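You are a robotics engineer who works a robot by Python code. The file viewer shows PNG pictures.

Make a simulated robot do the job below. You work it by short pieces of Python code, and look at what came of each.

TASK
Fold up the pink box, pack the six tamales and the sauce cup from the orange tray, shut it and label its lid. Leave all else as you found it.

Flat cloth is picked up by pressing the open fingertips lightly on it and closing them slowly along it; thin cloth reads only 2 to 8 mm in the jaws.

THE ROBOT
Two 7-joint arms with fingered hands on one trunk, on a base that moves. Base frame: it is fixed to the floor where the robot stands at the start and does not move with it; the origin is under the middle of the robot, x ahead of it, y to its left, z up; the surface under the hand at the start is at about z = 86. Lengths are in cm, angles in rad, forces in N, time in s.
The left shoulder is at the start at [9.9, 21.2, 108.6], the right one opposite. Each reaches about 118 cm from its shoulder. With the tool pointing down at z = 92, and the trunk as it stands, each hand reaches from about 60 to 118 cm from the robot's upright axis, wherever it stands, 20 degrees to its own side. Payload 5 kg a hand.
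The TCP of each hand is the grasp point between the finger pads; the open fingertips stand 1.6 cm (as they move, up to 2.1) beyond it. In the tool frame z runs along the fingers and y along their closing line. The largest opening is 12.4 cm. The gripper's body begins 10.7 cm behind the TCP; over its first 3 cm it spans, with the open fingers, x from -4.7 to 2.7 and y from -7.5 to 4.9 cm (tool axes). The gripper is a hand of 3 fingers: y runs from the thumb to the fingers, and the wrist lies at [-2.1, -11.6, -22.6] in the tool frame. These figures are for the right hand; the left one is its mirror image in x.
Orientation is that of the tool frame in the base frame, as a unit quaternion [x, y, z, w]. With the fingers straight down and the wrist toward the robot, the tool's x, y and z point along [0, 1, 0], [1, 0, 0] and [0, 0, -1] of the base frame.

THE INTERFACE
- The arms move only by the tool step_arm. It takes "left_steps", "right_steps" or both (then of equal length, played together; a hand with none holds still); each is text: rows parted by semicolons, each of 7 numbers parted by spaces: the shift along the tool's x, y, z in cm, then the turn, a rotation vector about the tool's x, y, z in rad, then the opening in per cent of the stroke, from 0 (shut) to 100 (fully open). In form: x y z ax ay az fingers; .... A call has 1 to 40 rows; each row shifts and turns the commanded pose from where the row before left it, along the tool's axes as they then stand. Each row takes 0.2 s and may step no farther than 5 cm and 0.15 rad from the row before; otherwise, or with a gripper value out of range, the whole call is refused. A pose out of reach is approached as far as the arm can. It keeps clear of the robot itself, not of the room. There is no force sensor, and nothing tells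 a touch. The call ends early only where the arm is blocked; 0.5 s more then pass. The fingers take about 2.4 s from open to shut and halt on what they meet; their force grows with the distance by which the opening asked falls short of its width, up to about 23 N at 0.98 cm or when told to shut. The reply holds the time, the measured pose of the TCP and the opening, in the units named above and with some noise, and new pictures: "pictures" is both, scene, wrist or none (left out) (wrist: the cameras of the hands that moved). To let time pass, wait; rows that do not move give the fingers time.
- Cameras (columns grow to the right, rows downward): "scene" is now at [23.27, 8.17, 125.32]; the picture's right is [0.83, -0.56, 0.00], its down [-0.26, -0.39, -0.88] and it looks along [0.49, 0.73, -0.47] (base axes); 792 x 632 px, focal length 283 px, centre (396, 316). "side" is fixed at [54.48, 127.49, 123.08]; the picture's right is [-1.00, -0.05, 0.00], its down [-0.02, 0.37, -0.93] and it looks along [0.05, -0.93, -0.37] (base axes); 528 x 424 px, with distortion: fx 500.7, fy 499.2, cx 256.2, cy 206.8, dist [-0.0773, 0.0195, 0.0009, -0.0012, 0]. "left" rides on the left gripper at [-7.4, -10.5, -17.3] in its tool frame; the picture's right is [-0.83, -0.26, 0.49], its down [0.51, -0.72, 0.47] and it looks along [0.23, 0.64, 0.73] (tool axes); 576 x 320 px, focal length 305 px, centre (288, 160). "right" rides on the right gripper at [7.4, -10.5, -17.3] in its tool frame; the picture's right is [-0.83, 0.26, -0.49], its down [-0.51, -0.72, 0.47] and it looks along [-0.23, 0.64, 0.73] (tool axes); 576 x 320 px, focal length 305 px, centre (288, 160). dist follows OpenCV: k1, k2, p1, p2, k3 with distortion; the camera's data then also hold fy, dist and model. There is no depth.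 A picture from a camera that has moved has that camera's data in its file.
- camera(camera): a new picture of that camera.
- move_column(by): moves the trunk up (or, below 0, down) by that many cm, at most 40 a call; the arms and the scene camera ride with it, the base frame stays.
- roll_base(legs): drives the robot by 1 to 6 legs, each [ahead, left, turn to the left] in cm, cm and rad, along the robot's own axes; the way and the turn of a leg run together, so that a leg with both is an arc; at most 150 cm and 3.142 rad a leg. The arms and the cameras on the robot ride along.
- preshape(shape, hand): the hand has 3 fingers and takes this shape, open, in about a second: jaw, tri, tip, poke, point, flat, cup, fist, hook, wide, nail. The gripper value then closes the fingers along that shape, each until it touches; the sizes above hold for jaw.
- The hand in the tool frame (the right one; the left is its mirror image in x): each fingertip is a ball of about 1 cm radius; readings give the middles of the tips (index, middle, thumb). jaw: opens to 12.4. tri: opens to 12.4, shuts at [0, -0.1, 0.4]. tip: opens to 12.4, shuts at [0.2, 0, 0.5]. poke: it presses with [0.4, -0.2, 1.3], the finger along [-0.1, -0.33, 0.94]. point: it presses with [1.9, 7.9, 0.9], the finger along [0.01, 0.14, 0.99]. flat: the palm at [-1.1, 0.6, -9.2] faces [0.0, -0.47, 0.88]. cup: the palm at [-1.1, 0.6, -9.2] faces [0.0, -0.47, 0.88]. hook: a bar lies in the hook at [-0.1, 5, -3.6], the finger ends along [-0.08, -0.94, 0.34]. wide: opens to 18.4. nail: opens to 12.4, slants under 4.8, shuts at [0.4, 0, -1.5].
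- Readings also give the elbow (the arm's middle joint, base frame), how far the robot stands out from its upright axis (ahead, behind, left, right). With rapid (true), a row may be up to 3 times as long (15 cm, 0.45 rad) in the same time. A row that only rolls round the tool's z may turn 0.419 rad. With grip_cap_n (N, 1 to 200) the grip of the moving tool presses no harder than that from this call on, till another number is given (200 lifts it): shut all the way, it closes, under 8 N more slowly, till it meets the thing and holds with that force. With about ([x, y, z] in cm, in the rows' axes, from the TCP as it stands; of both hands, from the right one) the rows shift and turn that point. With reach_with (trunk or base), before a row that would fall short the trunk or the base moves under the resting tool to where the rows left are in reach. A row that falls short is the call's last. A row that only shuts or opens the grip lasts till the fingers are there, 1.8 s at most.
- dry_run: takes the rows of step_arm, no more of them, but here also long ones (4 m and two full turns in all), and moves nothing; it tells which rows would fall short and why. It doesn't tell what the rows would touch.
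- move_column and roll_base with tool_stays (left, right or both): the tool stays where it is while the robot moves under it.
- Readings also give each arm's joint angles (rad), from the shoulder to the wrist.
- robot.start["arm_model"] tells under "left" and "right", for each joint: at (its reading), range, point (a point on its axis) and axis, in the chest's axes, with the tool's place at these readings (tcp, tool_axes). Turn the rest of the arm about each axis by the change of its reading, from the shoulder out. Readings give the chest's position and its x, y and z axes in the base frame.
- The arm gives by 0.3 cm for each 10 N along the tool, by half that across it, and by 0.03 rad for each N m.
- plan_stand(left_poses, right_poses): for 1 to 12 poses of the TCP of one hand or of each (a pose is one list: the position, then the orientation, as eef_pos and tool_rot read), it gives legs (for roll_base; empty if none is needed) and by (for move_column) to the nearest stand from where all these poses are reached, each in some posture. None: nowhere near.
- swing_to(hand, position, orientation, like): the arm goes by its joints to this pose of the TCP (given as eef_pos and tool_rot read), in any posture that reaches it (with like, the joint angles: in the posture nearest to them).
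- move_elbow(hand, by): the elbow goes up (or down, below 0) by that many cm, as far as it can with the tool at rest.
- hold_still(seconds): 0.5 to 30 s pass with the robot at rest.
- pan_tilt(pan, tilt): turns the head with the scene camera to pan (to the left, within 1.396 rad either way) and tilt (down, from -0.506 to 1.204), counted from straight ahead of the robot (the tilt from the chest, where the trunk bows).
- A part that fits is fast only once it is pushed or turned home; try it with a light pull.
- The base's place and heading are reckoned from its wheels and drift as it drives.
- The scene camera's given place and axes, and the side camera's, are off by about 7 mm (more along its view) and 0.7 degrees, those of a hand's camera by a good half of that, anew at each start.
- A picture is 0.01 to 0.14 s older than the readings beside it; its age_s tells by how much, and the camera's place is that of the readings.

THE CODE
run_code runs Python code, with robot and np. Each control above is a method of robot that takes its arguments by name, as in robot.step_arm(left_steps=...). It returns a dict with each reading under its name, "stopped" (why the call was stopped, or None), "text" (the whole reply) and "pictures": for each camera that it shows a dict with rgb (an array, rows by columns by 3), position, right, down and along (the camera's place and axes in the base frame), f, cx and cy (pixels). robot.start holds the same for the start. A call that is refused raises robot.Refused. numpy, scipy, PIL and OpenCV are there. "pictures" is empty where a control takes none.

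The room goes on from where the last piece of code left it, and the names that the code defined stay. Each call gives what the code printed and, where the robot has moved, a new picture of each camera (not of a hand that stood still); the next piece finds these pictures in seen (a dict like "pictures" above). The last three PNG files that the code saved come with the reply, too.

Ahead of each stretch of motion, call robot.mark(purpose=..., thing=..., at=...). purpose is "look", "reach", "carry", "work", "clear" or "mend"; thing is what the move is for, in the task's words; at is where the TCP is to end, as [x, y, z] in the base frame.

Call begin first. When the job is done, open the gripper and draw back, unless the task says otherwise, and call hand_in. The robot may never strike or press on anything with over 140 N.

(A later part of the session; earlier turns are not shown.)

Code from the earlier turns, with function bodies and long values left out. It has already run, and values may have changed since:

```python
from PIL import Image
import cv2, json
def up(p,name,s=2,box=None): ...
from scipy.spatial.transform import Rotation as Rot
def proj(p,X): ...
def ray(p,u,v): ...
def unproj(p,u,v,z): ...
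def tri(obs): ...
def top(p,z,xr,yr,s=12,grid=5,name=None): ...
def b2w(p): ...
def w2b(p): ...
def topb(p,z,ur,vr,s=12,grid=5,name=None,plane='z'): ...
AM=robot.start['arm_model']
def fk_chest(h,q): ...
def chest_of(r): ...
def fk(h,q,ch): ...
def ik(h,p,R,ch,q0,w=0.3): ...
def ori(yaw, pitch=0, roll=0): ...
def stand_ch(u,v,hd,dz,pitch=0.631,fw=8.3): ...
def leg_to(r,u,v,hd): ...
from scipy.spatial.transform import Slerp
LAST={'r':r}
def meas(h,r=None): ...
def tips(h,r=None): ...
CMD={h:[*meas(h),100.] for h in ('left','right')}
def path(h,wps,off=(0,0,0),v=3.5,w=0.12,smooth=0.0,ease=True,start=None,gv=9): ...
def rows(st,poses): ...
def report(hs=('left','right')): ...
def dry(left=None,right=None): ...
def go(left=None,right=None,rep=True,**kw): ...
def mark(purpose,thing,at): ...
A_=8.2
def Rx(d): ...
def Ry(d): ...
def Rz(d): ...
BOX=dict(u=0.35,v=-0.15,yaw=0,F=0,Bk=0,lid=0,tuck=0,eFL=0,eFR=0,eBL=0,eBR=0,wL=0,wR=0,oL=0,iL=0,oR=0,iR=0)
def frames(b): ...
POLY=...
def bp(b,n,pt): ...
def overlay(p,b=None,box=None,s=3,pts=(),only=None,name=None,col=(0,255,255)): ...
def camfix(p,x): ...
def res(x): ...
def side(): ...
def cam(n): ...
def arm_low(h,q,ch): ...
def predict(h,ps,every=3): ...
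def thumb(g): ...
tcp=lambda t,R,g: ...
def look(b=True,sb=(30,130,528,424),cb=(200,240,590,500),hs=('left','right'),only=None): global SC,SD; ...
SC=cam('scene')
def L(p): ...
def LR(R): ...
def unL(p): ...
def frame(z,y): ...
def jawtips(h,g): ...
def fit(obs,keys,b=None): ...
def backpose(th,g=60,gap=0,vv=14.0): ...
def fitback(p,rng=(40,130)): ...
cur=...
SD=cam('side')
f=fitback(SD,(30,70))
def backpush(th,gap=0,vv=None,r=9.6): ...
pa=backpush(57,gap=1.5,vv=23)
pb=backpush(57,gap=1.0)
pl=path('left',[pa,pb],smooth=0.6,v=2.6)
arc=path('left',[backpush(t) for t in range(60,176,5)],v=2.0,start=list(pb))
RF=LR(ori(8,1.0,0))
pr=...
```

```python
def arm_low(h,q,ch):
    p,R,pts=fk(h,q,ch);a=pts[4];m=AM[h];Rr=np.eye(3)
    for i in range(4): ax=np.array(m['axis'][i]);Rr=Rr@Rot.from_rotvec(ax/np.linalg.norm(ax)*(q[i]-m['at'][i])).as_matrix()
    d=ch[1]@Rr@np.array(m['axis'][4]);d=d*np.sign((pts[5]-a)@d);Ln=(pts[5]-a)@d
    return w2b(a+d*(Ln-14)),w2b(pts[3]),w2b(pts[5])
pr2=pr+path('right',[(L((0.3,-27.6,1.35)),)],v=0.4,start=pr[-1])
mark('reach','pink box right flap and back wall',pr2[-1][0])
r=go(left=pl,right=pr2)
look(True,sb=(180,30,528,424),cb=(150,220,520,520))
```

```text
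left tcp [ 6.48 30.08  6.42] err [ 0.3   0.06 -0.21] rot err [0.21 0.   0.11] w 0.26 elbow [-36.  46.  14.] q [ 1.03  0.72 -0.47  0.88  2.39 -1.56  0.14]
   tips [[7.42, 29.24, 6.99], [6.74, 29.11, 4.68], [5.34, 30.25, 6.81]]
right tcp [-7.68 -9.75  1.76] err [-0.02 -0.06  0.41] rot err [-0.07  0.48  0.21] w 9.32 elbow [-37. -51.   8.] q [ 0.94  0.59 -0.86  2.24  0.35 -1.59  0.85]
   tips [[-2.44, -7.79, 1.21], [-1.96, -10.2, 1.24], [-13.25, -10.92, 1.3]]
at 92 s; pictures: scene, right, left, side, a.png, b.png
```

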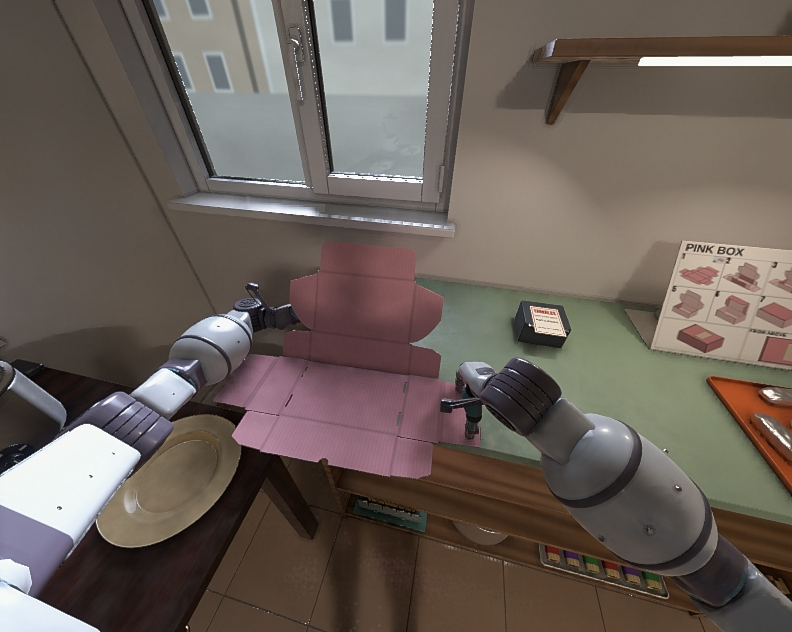

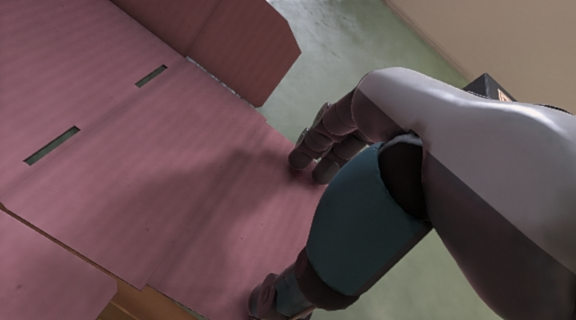

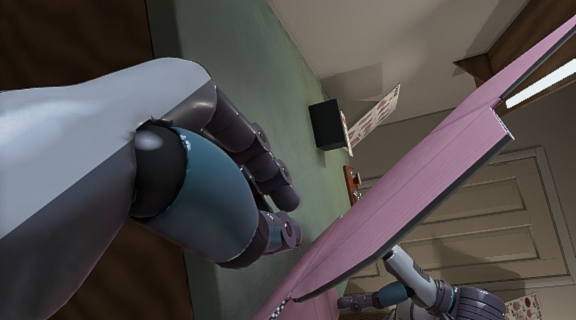

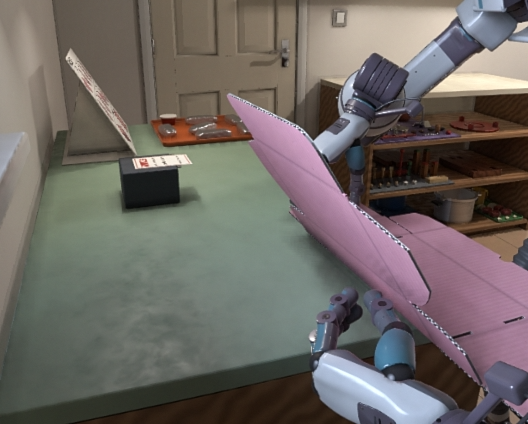

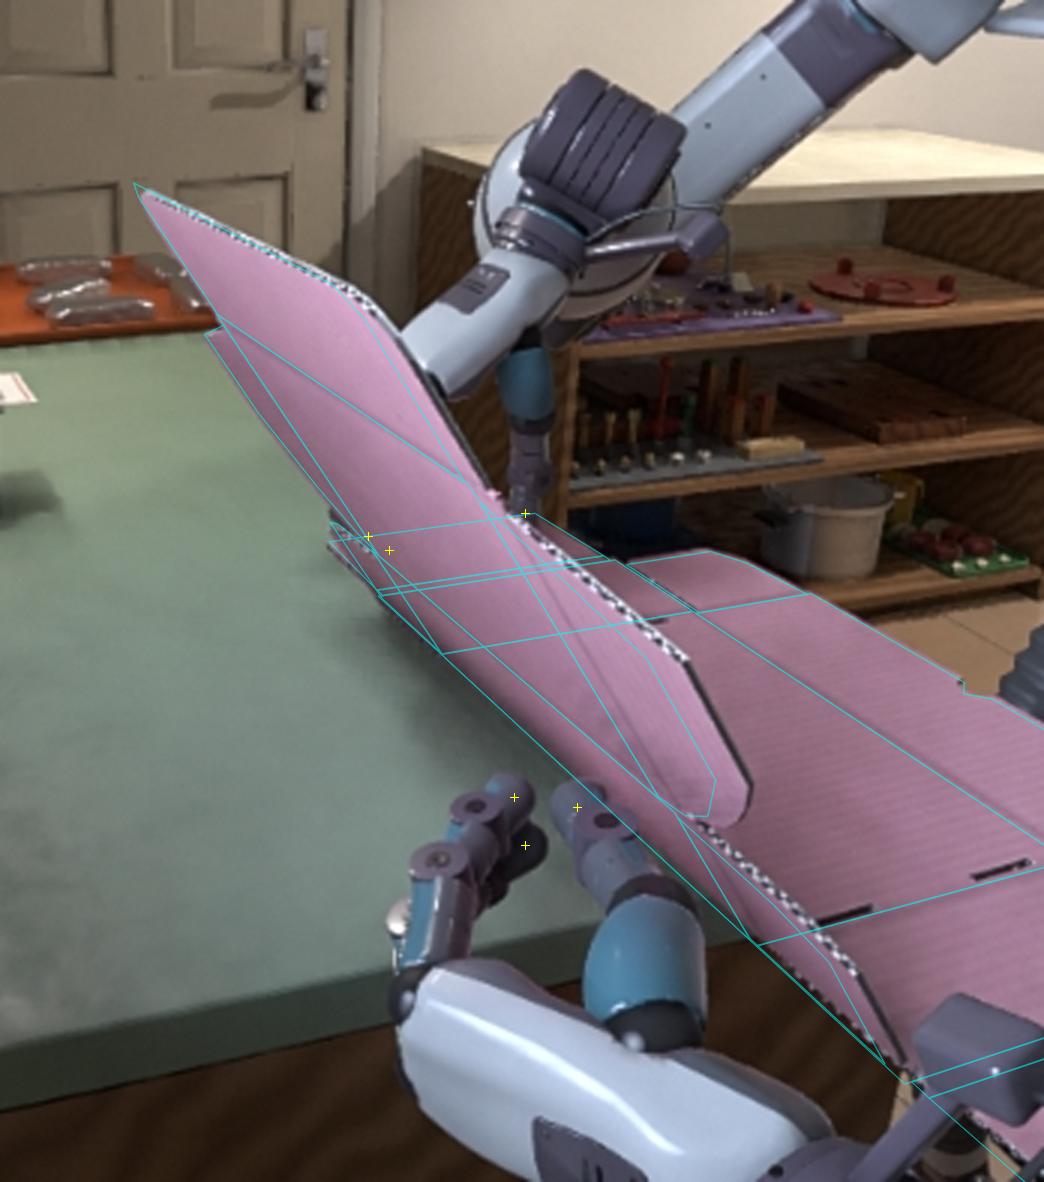

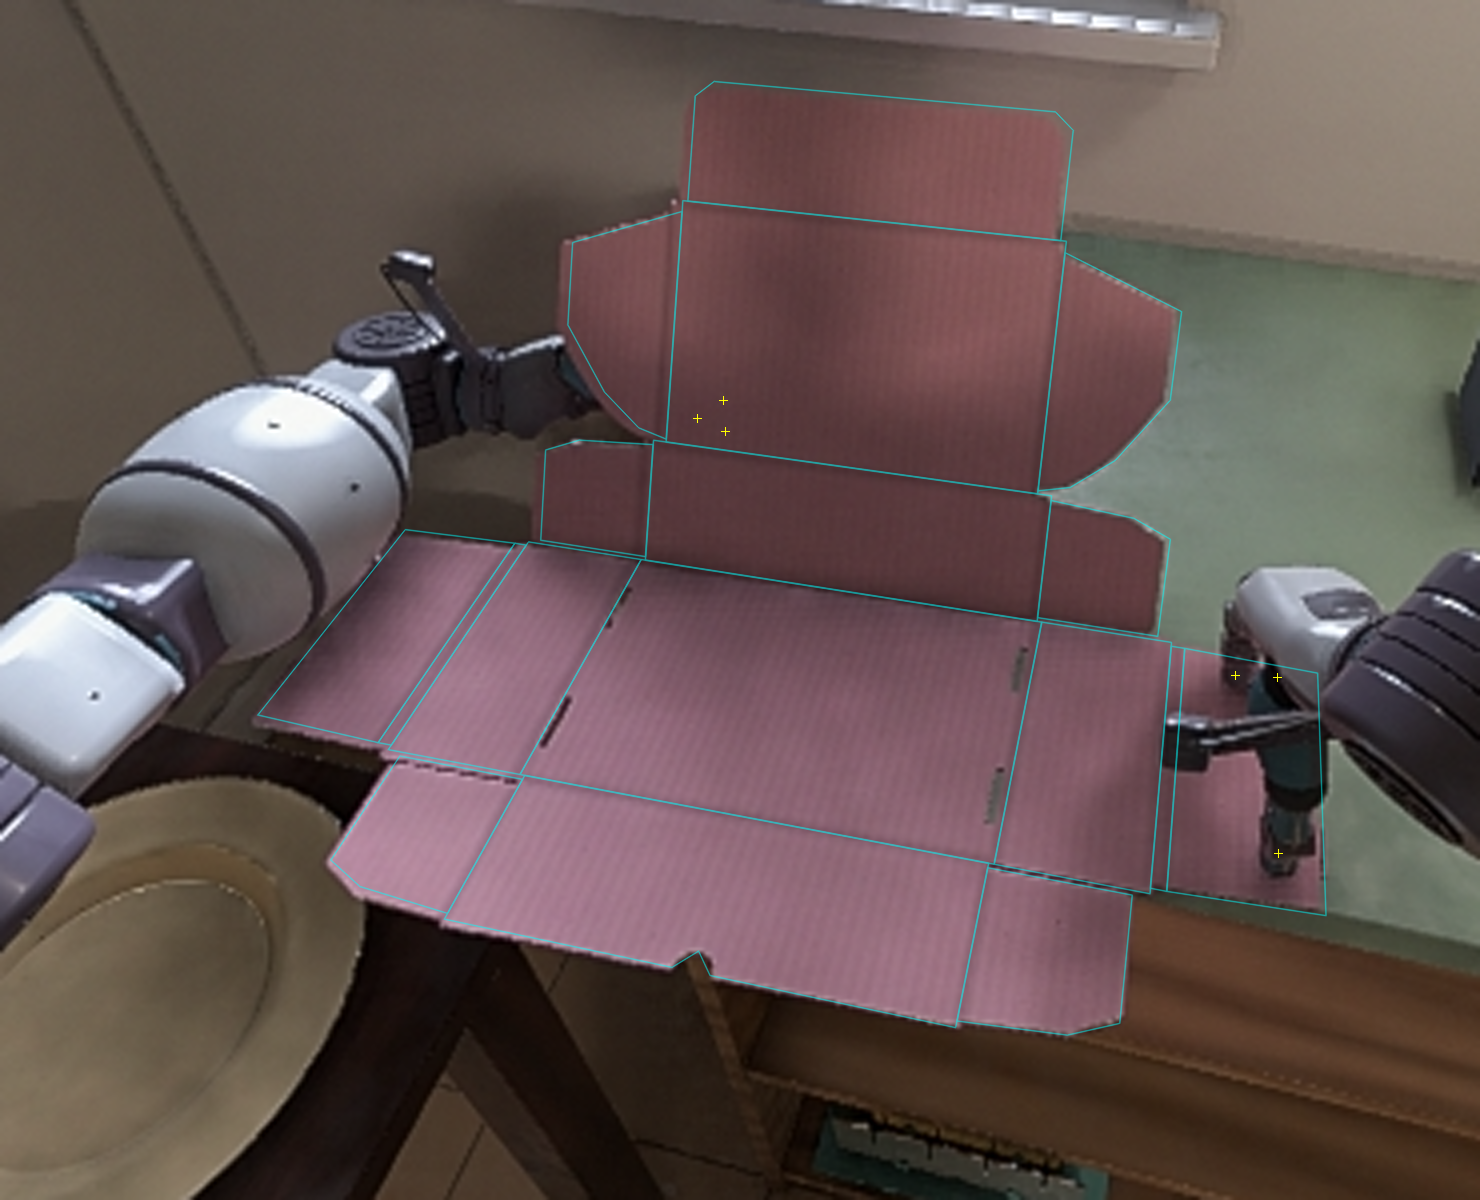

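```python
BOX.update(u=-9.6,v=18.05,yaw=3.7)
arc=path('left',[backpush(t) for t in range(60,156,5)],v=1.6)
mark('work','pink box back wall',backpush(175)[0])
r=go(left=arc);report(('right',))
BOX.update(Bk=155)
look(True,sb=(230,100,528,424),cb=(180,280,520,560),only=('Bk','lid','tuck','eBL','eBR','floor'))
```

```text
left tcp [-9.15 25.75  6.76] err [0.3  0.15 0.54] rot err [-0.12  0.    0.29] w 0.45 elbow [-50.  50.  11.] q [ 0.62  0.81 -0.14  1.49  2.32 -1.51 -0.9 ]
   tips [[-9.32, 24.48, 7.68], [-7.58, 24.61, 6.36], [-9.64, 25.89, 6.66]]
right tcp [-7.72 -9.76  1.74] err [-0.05 -0.07  0.39] rot err [-0.09  0.16  0.47] w 9.31 elbow [-37. -51.   8.] q [ 0.93  0.59 -0.86  2.24  0.35 -1.58  0.85]
   tips [[-2.48, -7.78, 1.22], [-1.87, -10.07, 1.35], [-13.38, -11.01, 1.39]]
at 95 s; pictures: scene, left, side, a.png, b.png
```

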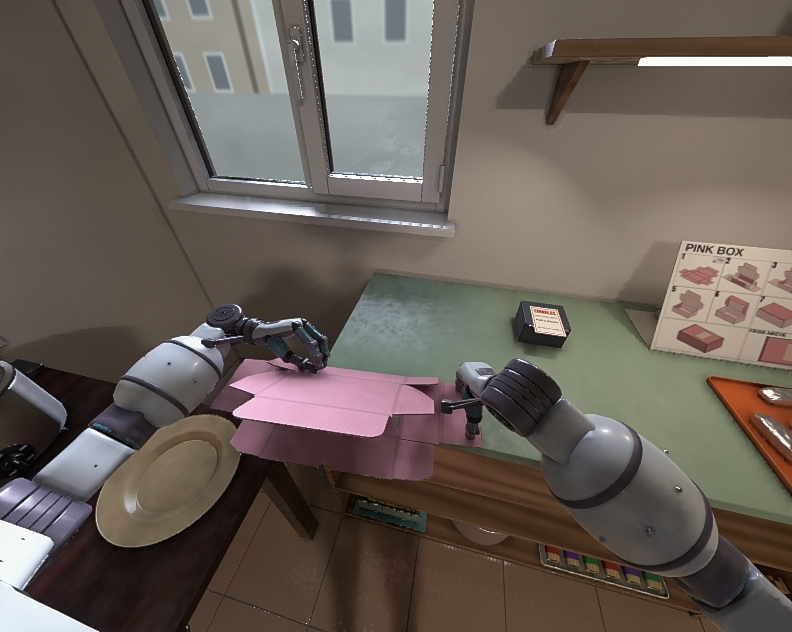

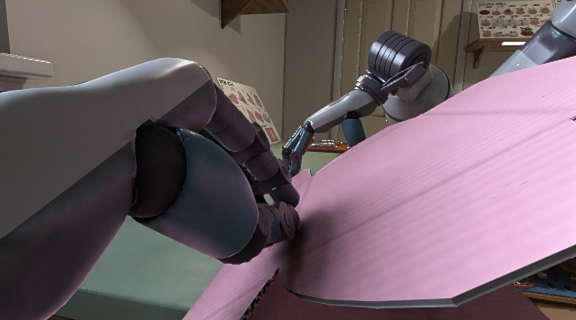

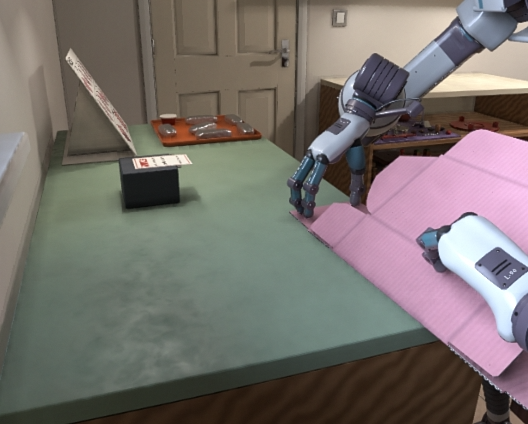

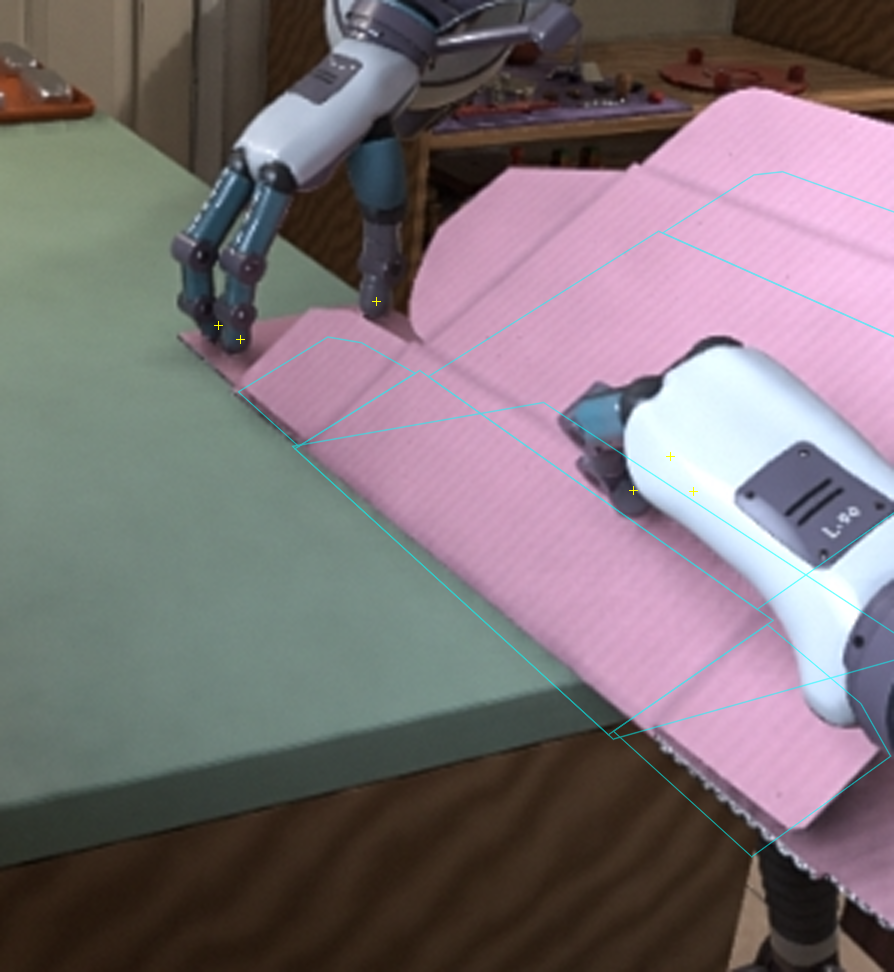

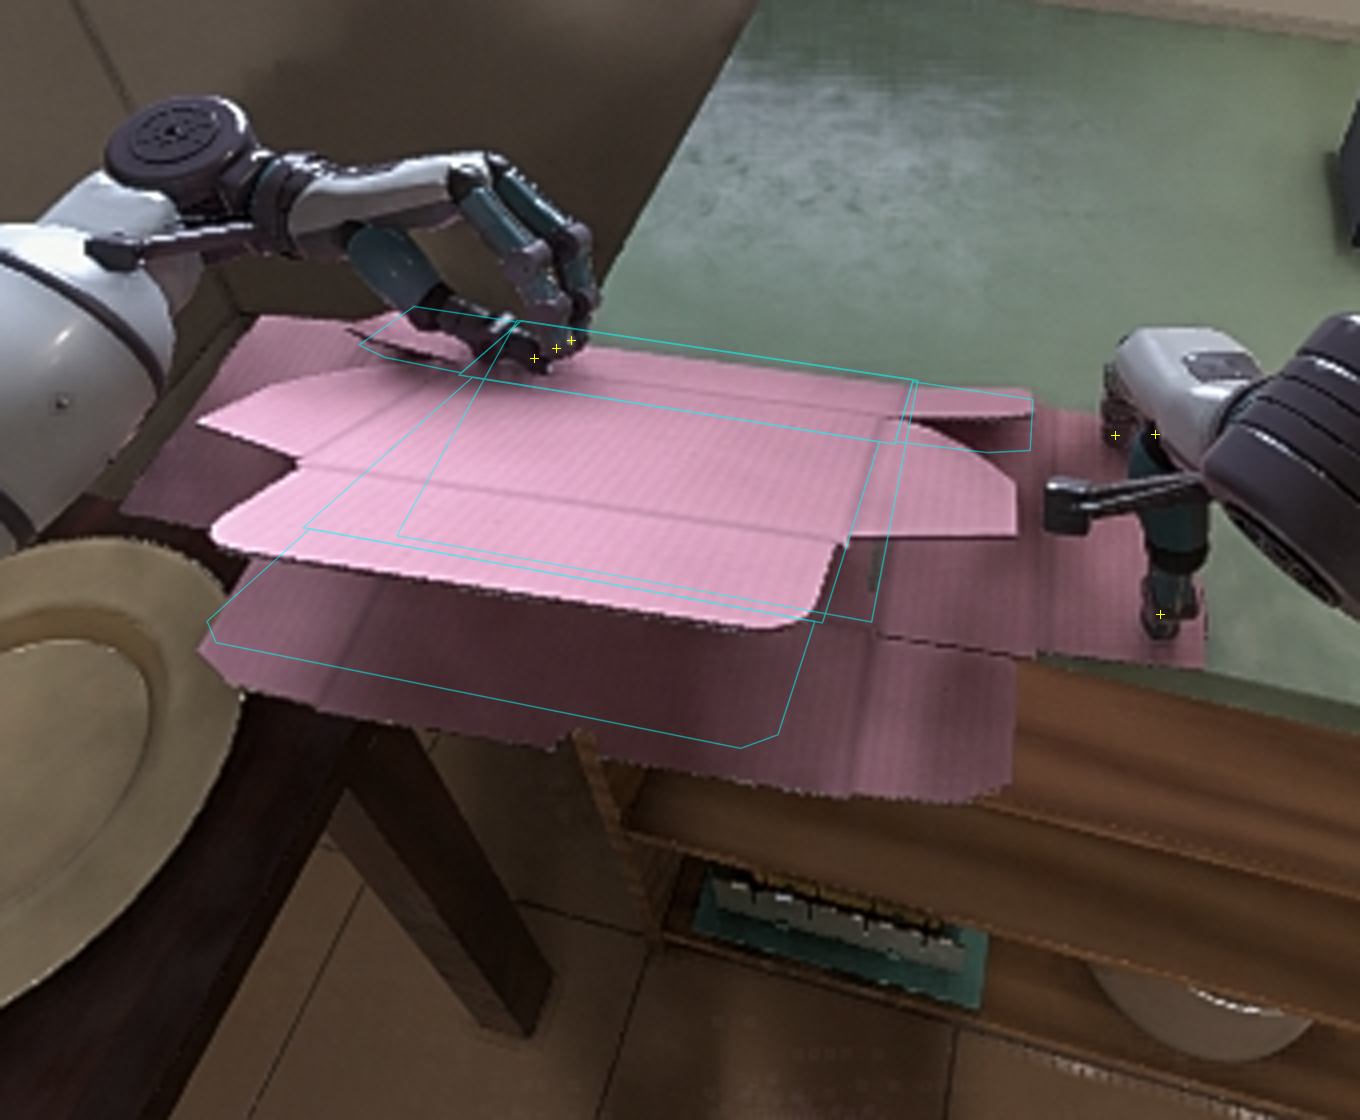

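```python
def px(x,y,box,s): return (box[0]+(x+.5)/s-.5,box[1]+(y+.5)/s-.5)
sb=(230,100);cb=(180,280)
obs=[(SD,('lid',(16,-12.55)),px(635,165,sb,3)),(SD,('lid',(0,-12.55)),px(424,343,sb,3)),(SD,('floor',(8.2,-13.6)),px(298,446,sb,3)),(SD,('floor',(8.2,13.5)),px(652,728,sb,3)),(SD,('wR',(12.5,-7.5)),px(512,168,sb,3)),
(SC,('lid',(16,12.55)),px(298,464,cb,4)),(SC,('lid',(16,-12.55)),px(846,545,cb,4)),(SC,('floor',(-8.2,-13.6)),px(877,633,cb,4)),(SC,('F',(-8.3,-13.45)),px(851,792,cb,4)),(SC,('F',(-8.3,13.45)),px(318,710,cb,4)),(SC,('wL',(12.5,7.5)),px(198,421,cb,4))]
f=fit(obs,['u','v','yaw','Bk','lid','F']);print(LAST['r']['left_fingertips'])
```

```text
{'u': -10.8, 'v': 17.8, 'yaw': 6.1, 'Bk': 139.8, 'lid': 6.6, 'F': 5.5} res 2.3
[[-0.73, 1.3, 0.52], [1.46, 1.21, 0.59], [-0.34, -0.37, 0.11]]
at 95 s; pictures: none, as the robot has not moved
```

```python
BOX.update(u=-10.3,v=17.9,yaw=5.0)
pl=path('left',[backpush(t) for t in range(140,59,-10)]+[backpush(56,gap=1.0),backpush(56,gap=1.0,vv=18),(L((13,25,11)),LR(ori(-85,40,0)),20)],v=2.6,smooth=0.5)
pr=[list(CMD['right'])]*(len(pl)-6);pr+=path('right',[(CMD['right'][0]+[0,0,4.5],)],v=1.2)
predict('left',pl,6)
mark('clear','pink box back wall',pl[-1][0])
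r=go(left=pl,right=pr)
SD=cam('side');SC=cam('scene');f=fitback(SD,(45,80));print(f);BOX.update(Bk=f[1])
Image.fromarray(np.hstack([topb(SC,0.25,(-30,15),(-16,50),s=13),topb(SD,0.25,(-30,15),(-16,50),s=13)])).save('a.png')
overlay(SC,BOX,(180,220,520,500),4,name='b.png');
```

```text
0 [-9.3 25.6  6.6] [ 0.62  0.81 -0.15  1.49  2.32 -1.51 -0.88] e 0.00 m 0.50 bulb,elb,wr [-19.  51.  10.] [-50.  50.  10.] [-6. 50. 10.]
6 [-3.4 26.4  9.9] [ 0.75  0.82 -0.29  1.33  2.44 -1.44 -0.3 ] e 0.00 m 0.42 bulb,elb,wr [-16.  52.   9.] [-46.  50.  12.] [-2. 52.  9.]
12 [ 5.  32.1  6.6] [ 0.99  0.76 -0.47  0.92  2.43 -1.55  0.13] e 0.00 m 0.43 bulb,elb,wr [-10.  55.   7.] [-38.  47.  14.] [ 4. 57.  4.]
18 [ 3.6 38.8  7.6] [ 1.09  0.78 -0.43  0.76  2.35 -1.72 -0.33] e 0.00 m 0.28 bulb,elb,wr [-9. 60. 10.] [-36.  48.  17.] [ 4. 64.  8.]
24 [ 2.  41.3  9.3] [ 1.05  0.84 -0.33  0.91  2.27 -1.73 -0.91] e 0.00 m 0.28 bulb,elb,wr [-10.  62.  15.] [-38.  51.  18.] [ 3. 66. 15.]
30 [ 0.6 43.8 10.9] [ 0.91  0.92 -0.16  1.12  2.23 -1.68 -1.45] e 0.00 m 0.32 bulb,elb,wr [-15.  64.  19.] [-43.  53.  18.] [-1. 67. 21.]
31 [ 0.5 43.9 11. ] [ 0.9   0.92 -0.15  1.14  2.23 -1.68 -1.48] e 0.00 m 0.33 bulb,elb,wr [-15.  64.  19.] [-43.  53.  18.] [-1. 67. 21.]
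left tcp [ 0.58 43.67 10.76] err [ 0.1  -0.27 -0.24] rot err [0.04 0.16 0.  ] w 2.39 elbow [-44.  53.  18.] q [ 0.9   0.92 -0.16  1.14  2.23 -1.67 -1.48]
   tips [[0.11, 41.63, 11.75], [2.51, 41.97, 11.83], [0.41, 45.27, 9.0]]
right tcp [-7.74 -9.63  5.69] err [-0.08  0.05 -0.16] rot err [0.07 0.15 0.21] w 9.28 elbow [-36. -51.   9.] q [ 0.98  0.58 -0.83  2.27  0.39 -1.66  0.85]
   tips [[-2.49, -7.68, 5.18], [-1.97, -10.05, 5.31], [-13.34, -10.78, 5.19]]
(1400, 68.0)
at 103 s; pictures: scene, right, left, side, a.png, b.png
```

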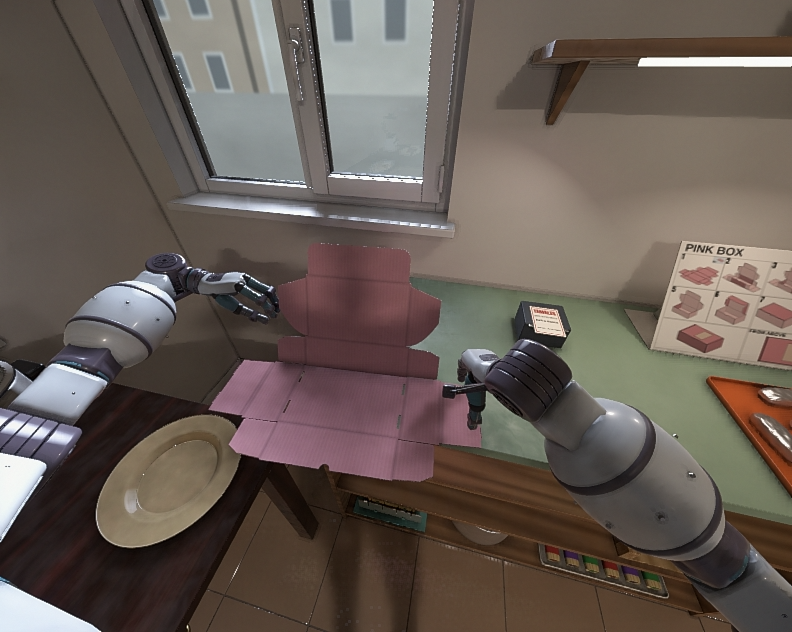

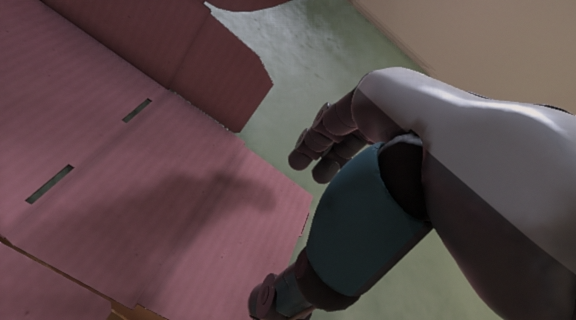

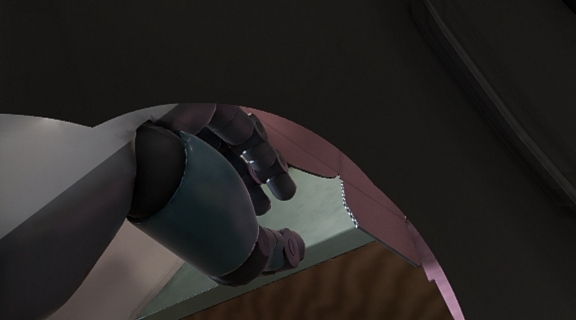

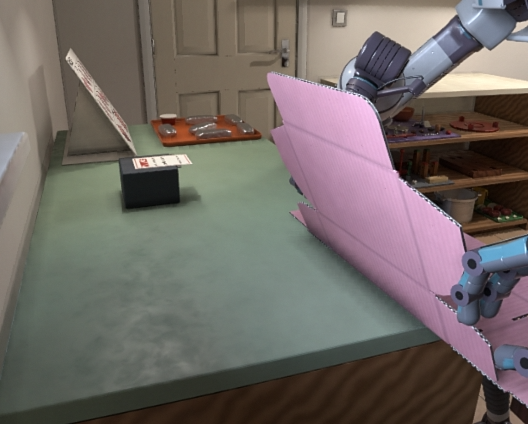

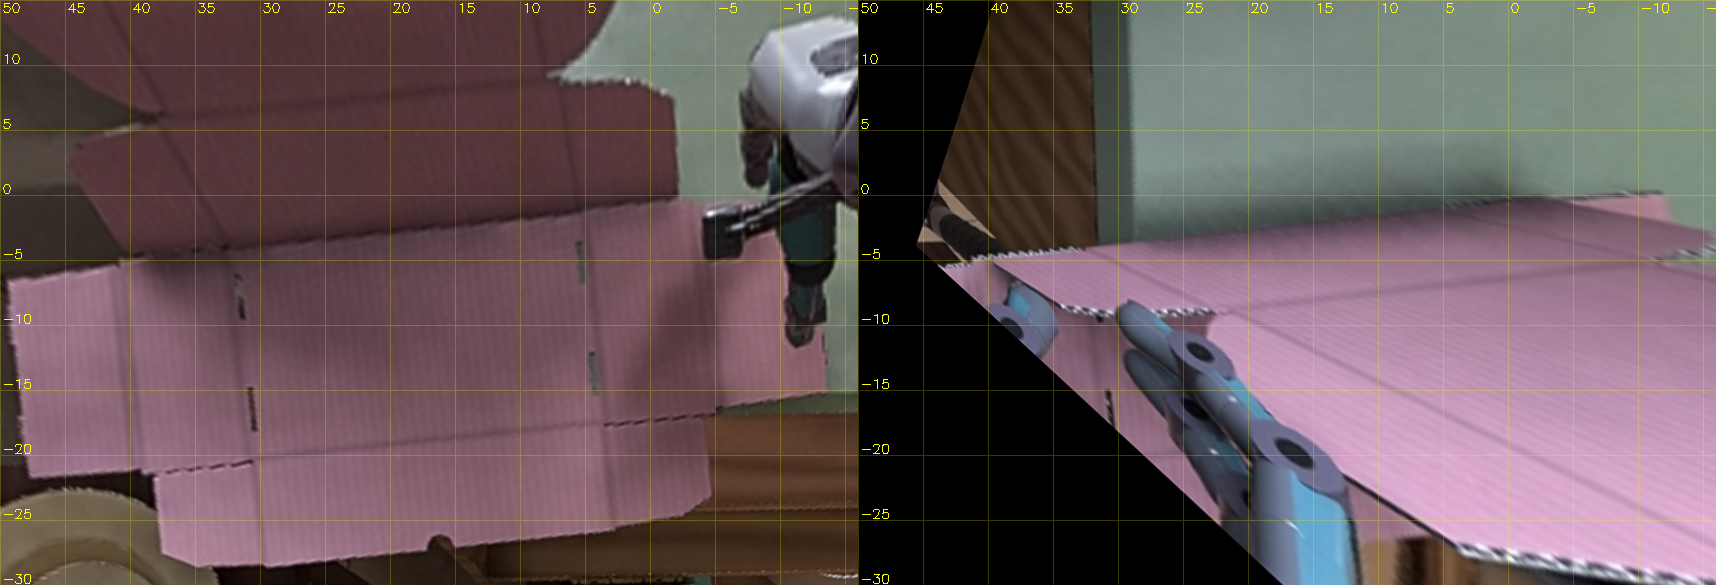

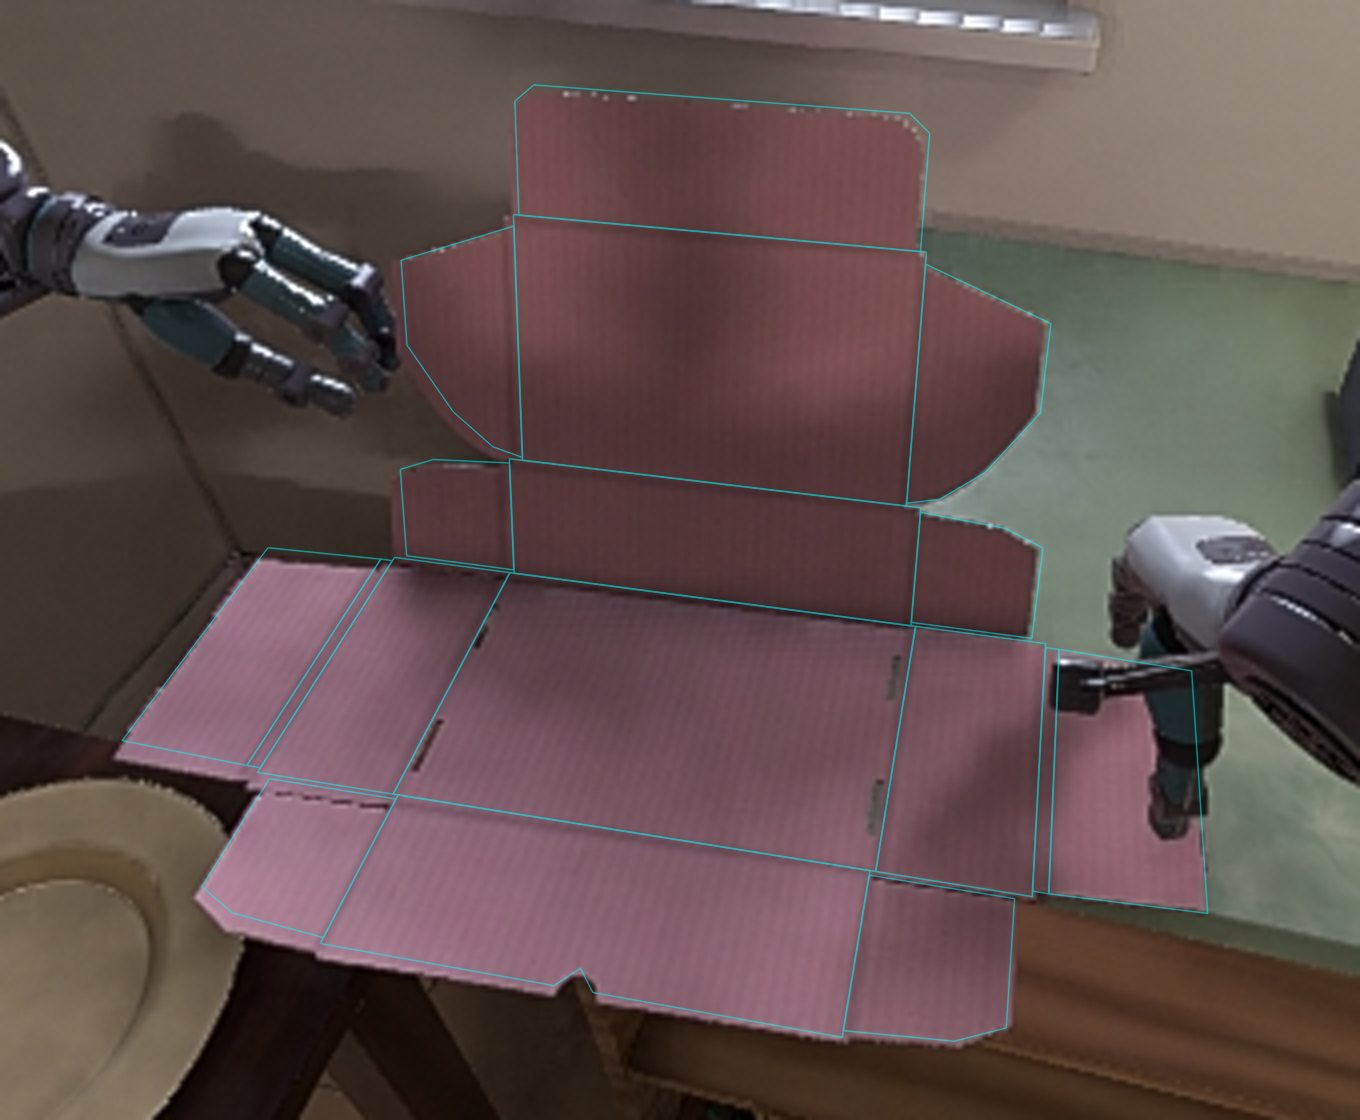

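```python
BOX.update(u=-10.7,v=17.9,yaw=5.8)
def resync():
    for h in CMD:
        p,R=meas(h);CMD[h][0]=p;CMD[h][1]=R
def resync2():
    # keep the commanded pose: recover it from dry_run's fingertip report
    for h in CMD:
        t=robot.dry_run(**{h+'_steps':"0 0 0 0 0 0 %.1f"%CMD[h][2]})['text']
        X=w2b(json.loads(t.split('(base frame):')[1].split('\n')[0]));p,R=meas(h)
        d=(X-tips(h)).mean(0);CMD[h][0]=p+d;CMD[h][1]=R;print(h,'cmd-meas',d)
mark('reach','pink box front wall',CMD['right'][0]+[-12,0,0])
r=robot.roll_base(legs=[[-12,0,0]]);LAST['r']=r;print(r['stopped'],r['robot x, y, heading'],w2b(r['robot x, y, heading'][:2]+[0]))
resync2();report()
SD=cam('side');SC=cam('scene')
overlay(SC,BOX,(200,220,520,470),5,tips('left').tolist()+tips('right').tolist(),name='b.png');overlay(SD,BOX,(180,30,528,424),3,tips('left').tolist()+tips('right').tolist(),name='a.png');
```

```text
None [-22.84, 17.79, 0.336] [-77.99  -5.19 -86.  ]
left cmd-meas [-0.03  0.09 -0.01]
right cmd-meas [-0.03  0.08  0.08]
left tcp [-11.37  43.77  10.91] err [ 0.03 -0.09  0.01] rot err [0. 0. 0.] w 2.39 elbow [-55.  53.  18.] q [ 0.9   0.92 -0.16  1.14  2.23 -1.67 -1.48]
   tips [[-11.84, 41.74, 11.9], [-9.44, 42.08, 11.98], [-11.54, 45.37, 9.15]]
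right tcp [-19.61  -9.73   5.69] err [ 0.03 -0.08 -0.08] rot err [0. 0. 0.] w 9.28 elbow [-48. -50.   9.] q [ 0.98  0.58 -0.83  2.27  0.39 -1.66  0.85]
   tips [[-14.37, -7.78, 5.16], [-13.85, -10.15, 5.3], [-25.22, -10.88, 5.21]]
at 105 s; pictures: scene, right, left, side, b.png, a.png
```

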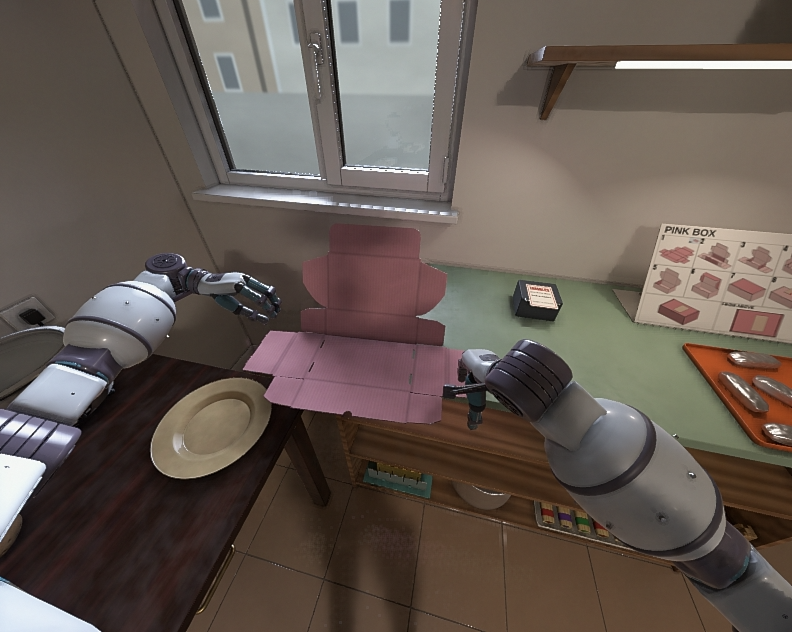

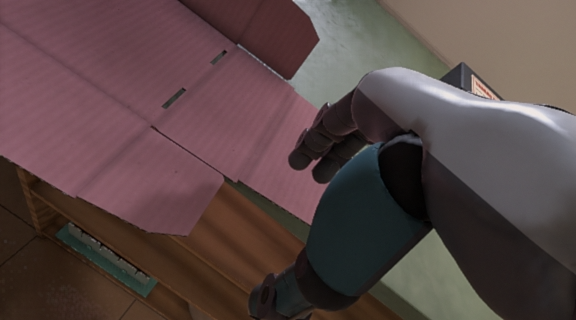

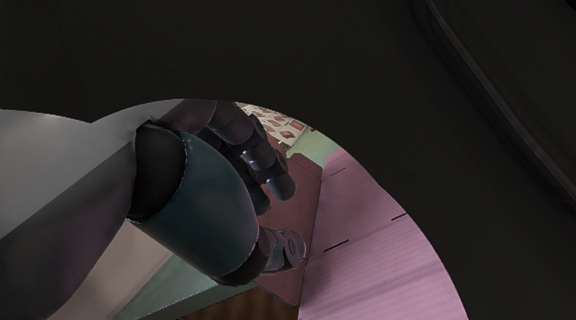

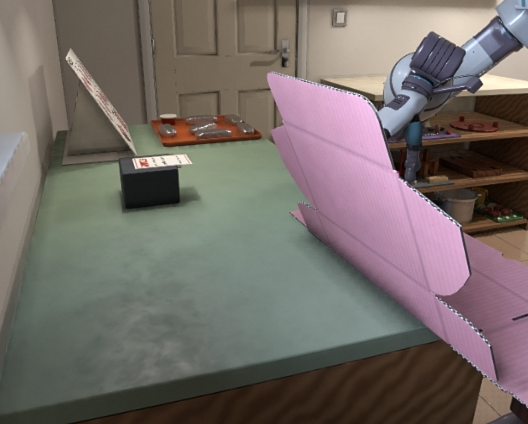

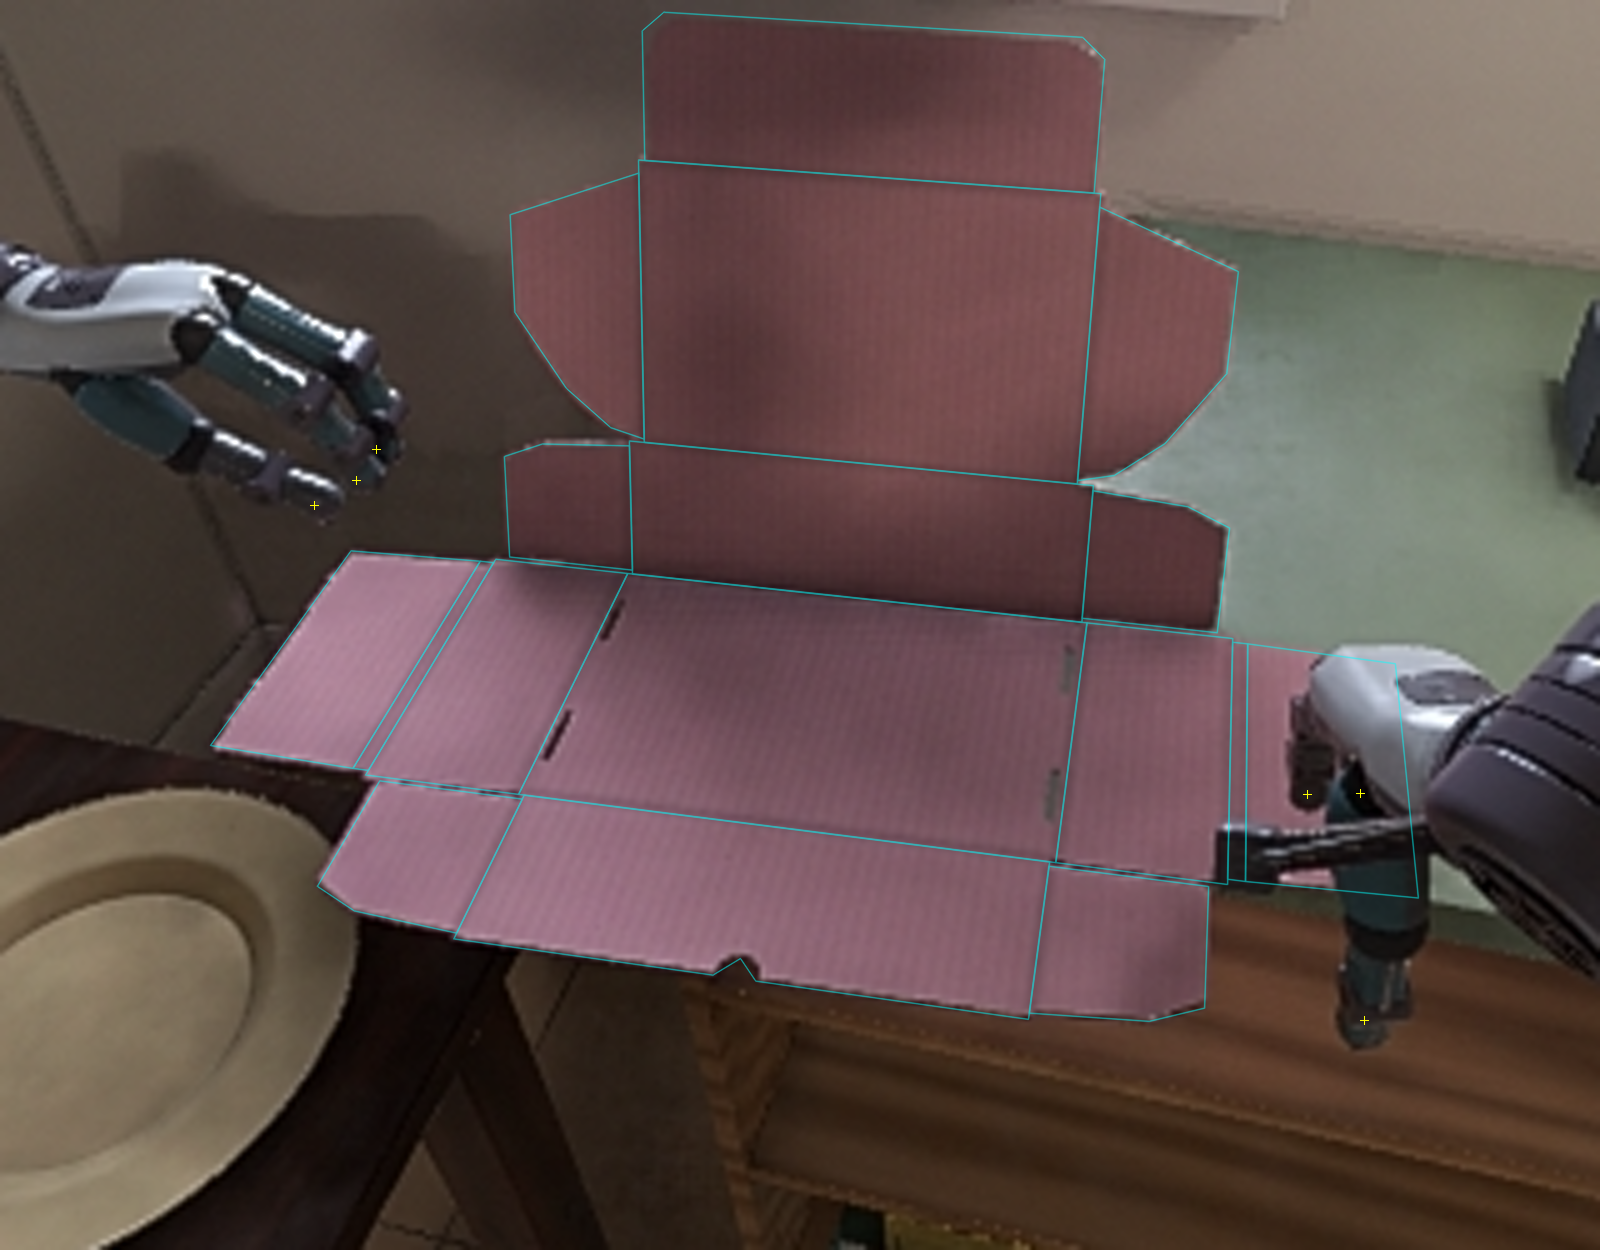

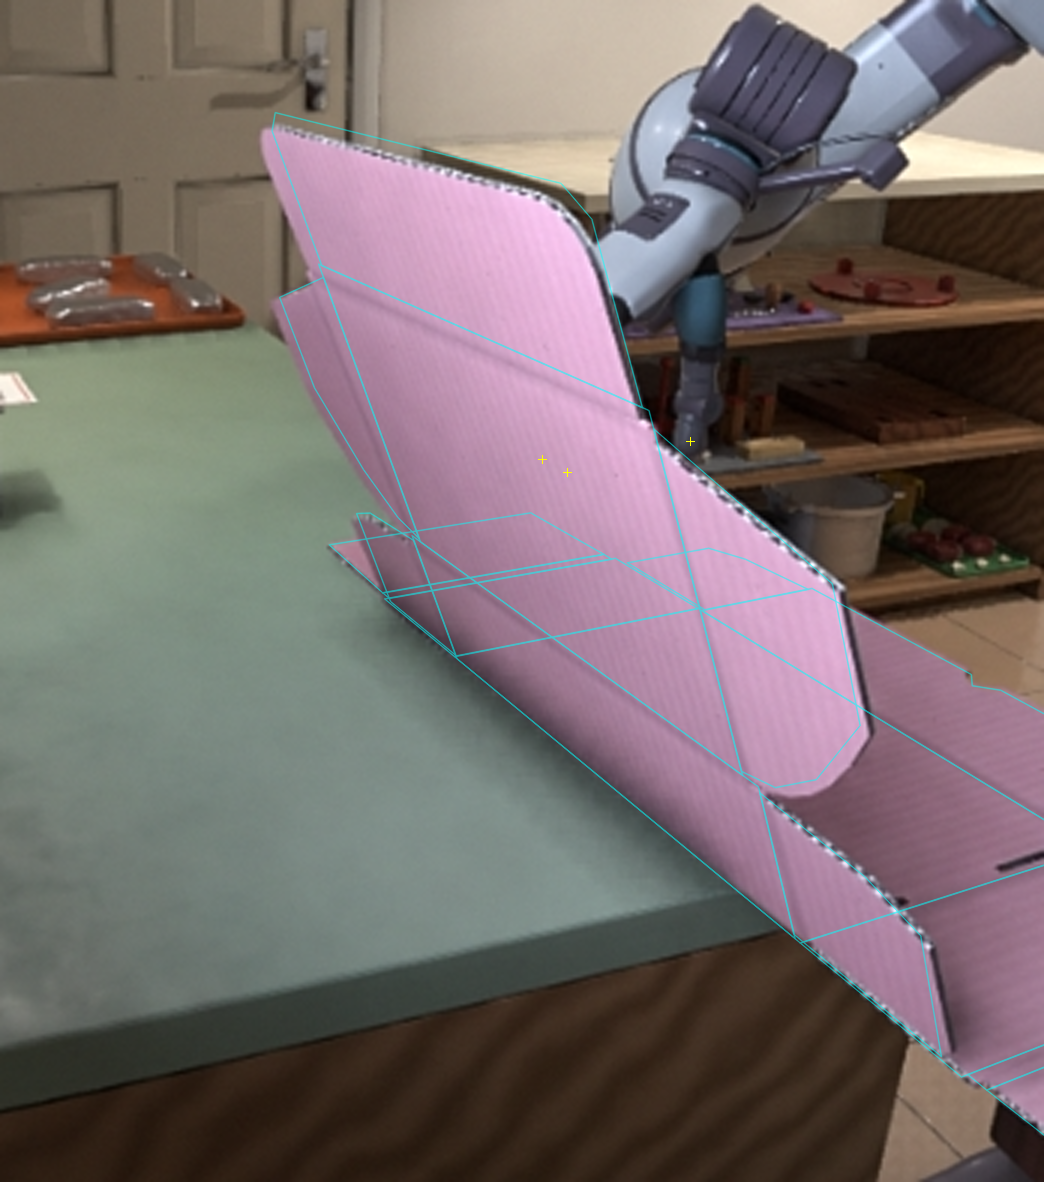

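```python
RC=cam('right')
topb(RC,0.2,(-28,4),(-16,16),s=36,grid=1,name='a.png')
FL={'right':np.array([[1.65,11.57,-2.58],[-1.49,13.09,-2.41],[4.97,6.93,-5.79]])};FL['left']=FL['right']*[-1,1,1]
HL=LR(ori(-82,0.6,0))
pl=path('left',[(L((0.5,12,8)),Slerp([0,1],Rot.from_matrix([CMD['left'][1],HL]))(0.7).as_matrix(),50),(L((1.2,2.6,4)),HL),(L((1.2,2.6,2.3)),)],smooth=0.8)
predict('left',pl,4)
def frontpush(th,gap=0,vv=-7.0,r=6.7):
    t=np.radians(th);e=np.array([-np.cos(t),0,np.sin(t)]);n=np.array([np.sin(t),0,np.cos(t)])
    R=ori(32,np.interp(th,[0,50,140],[18,8,-8]))
    return L(np.array([-A_,vv,0.15])+e*r+n*(-1.15-gap)-R@FL['right'][1]),LR(R),100
pa=frontpush(0,gap=2.0,r=12.5);pb=frontpush(0,gap=1.2)
pr=path('right',[(pa[0]+[-1,-1.5,5.5],pa[1],100),pa,pb],smooth=0.8)
arc=path('right',[frontpush(t) for t in range(0,141,5)],v=1.6,start=list(pb))
print(pa[0]);predict('right',pr+arc,4)
```

```text
0 [-11.4  42.8  10.7] [ 0.88  0.93 -0.16  1.2   2.21 -1.63 -1.46] e 0.00 m 0.37 bulb,elb,wr [-27.  63.  20.] [-56.  54.  18.] [-13.  66.  21.]
4 [-11.3  31.1   8.1] [ 0.9   0.96 -0.34  1.59  1.85 -1.39 -1.12] e 0.00 m 0.62 bulb,elb,wr [-26.  51.  24.] [-56.  54.  19.] [-13.  48.  27.]
8 [-9.9 21.2  3. ] [ 1.02  0.84 -0.56  1.7   1.5  -1.37 -0.85] e 0.00 m 0.64 bulb,elb,wr [-23.  39.  22.] [-51.  50.  17.] [-11.  33.  25.]
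9 [-9.8 20.6  2.3] [ 1.01  0.83 -0.57  1.69  1.49 -1.36 -0.85] e 0.00 m 0.65 bulb,elb,wr [-23.  39.  22.] [-51.  50.  17.] [-11.  33.  25.]
[-40.75   2.85  -9.34]
0 [-20.6  -9.2   5.3] [ 0.96  0.58 -0.84  2.29  0.38 -1.64  0.85] e 0.00 m 0.22 bulb,elb,wr [-36. -26.  21.] [-48. -51.   9.] [-32. -14.  28.]
4 [-31.3  -3.9   0.7] [ 0.78  0.64 -1.01  2.45  0.12 -1.42  0.83] e 0.00 m 0.06 bulb,elb,wr [-47. -25.  15.] [-56. -53.   6.] [-44. -13.  21.]
8 [-40.9   1.5  -5.3] [ 0.6   0.67 -1.21  2.45 -0.22 -1.12  0.79] e 0.00 m 0.07 bulb,elb,wr [-56. -24.   9.] [-63. -54.   4.] [-54. -11.  13.]
12 [-35.    3.4  -8.5] [ 0.68  0.62 -1.19  2.29 -0.15 -1.04  0.79] e 0.00 m 0.22 bulb,elb,wr [-51. -23.   6.] [-60. -52.   3.] [-48.  -9.   9.]
16 [-35.3   3.2  -3.9] [ 0.75  0.59 -1.17  2.38 -0.   -1.23  0.74] e 0.00 m 0.14 bulb,elb,wr [-49. -22.  11.] [-56. -50.   4.] [-47.  -9.  15.]
20 [-33.3   3.    1.8] [ 0.91  0.51 -1.1   2.4   0.26 -1.48  0.7 ] e 0.00 m 0.11 bulb,elb,wr [-44. -20.  17.] [-50. -47.   5.] [-43.  -7.  23.]
24 [-28.3   3.3   5. ] [ 1.05  0.42 -1.02  2.28  0.51 -1.64  0.65] e 0.00 m 0.24 bulb,elb,wr [-37. -17.  21.] [-43. -43.   8.] [-35.  -5.  28.]
27 [-25.2   3.6   4.8] [ 1.11  0.38 -1.    2.16  0.6  -1.68  0.61] e 0.00 m 0.33 bulb,elb,wr [-33. -15.  22.] [-41. -41.   9.] [-30.  -3.  29.]
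at 105 s; pictures: a.png
```

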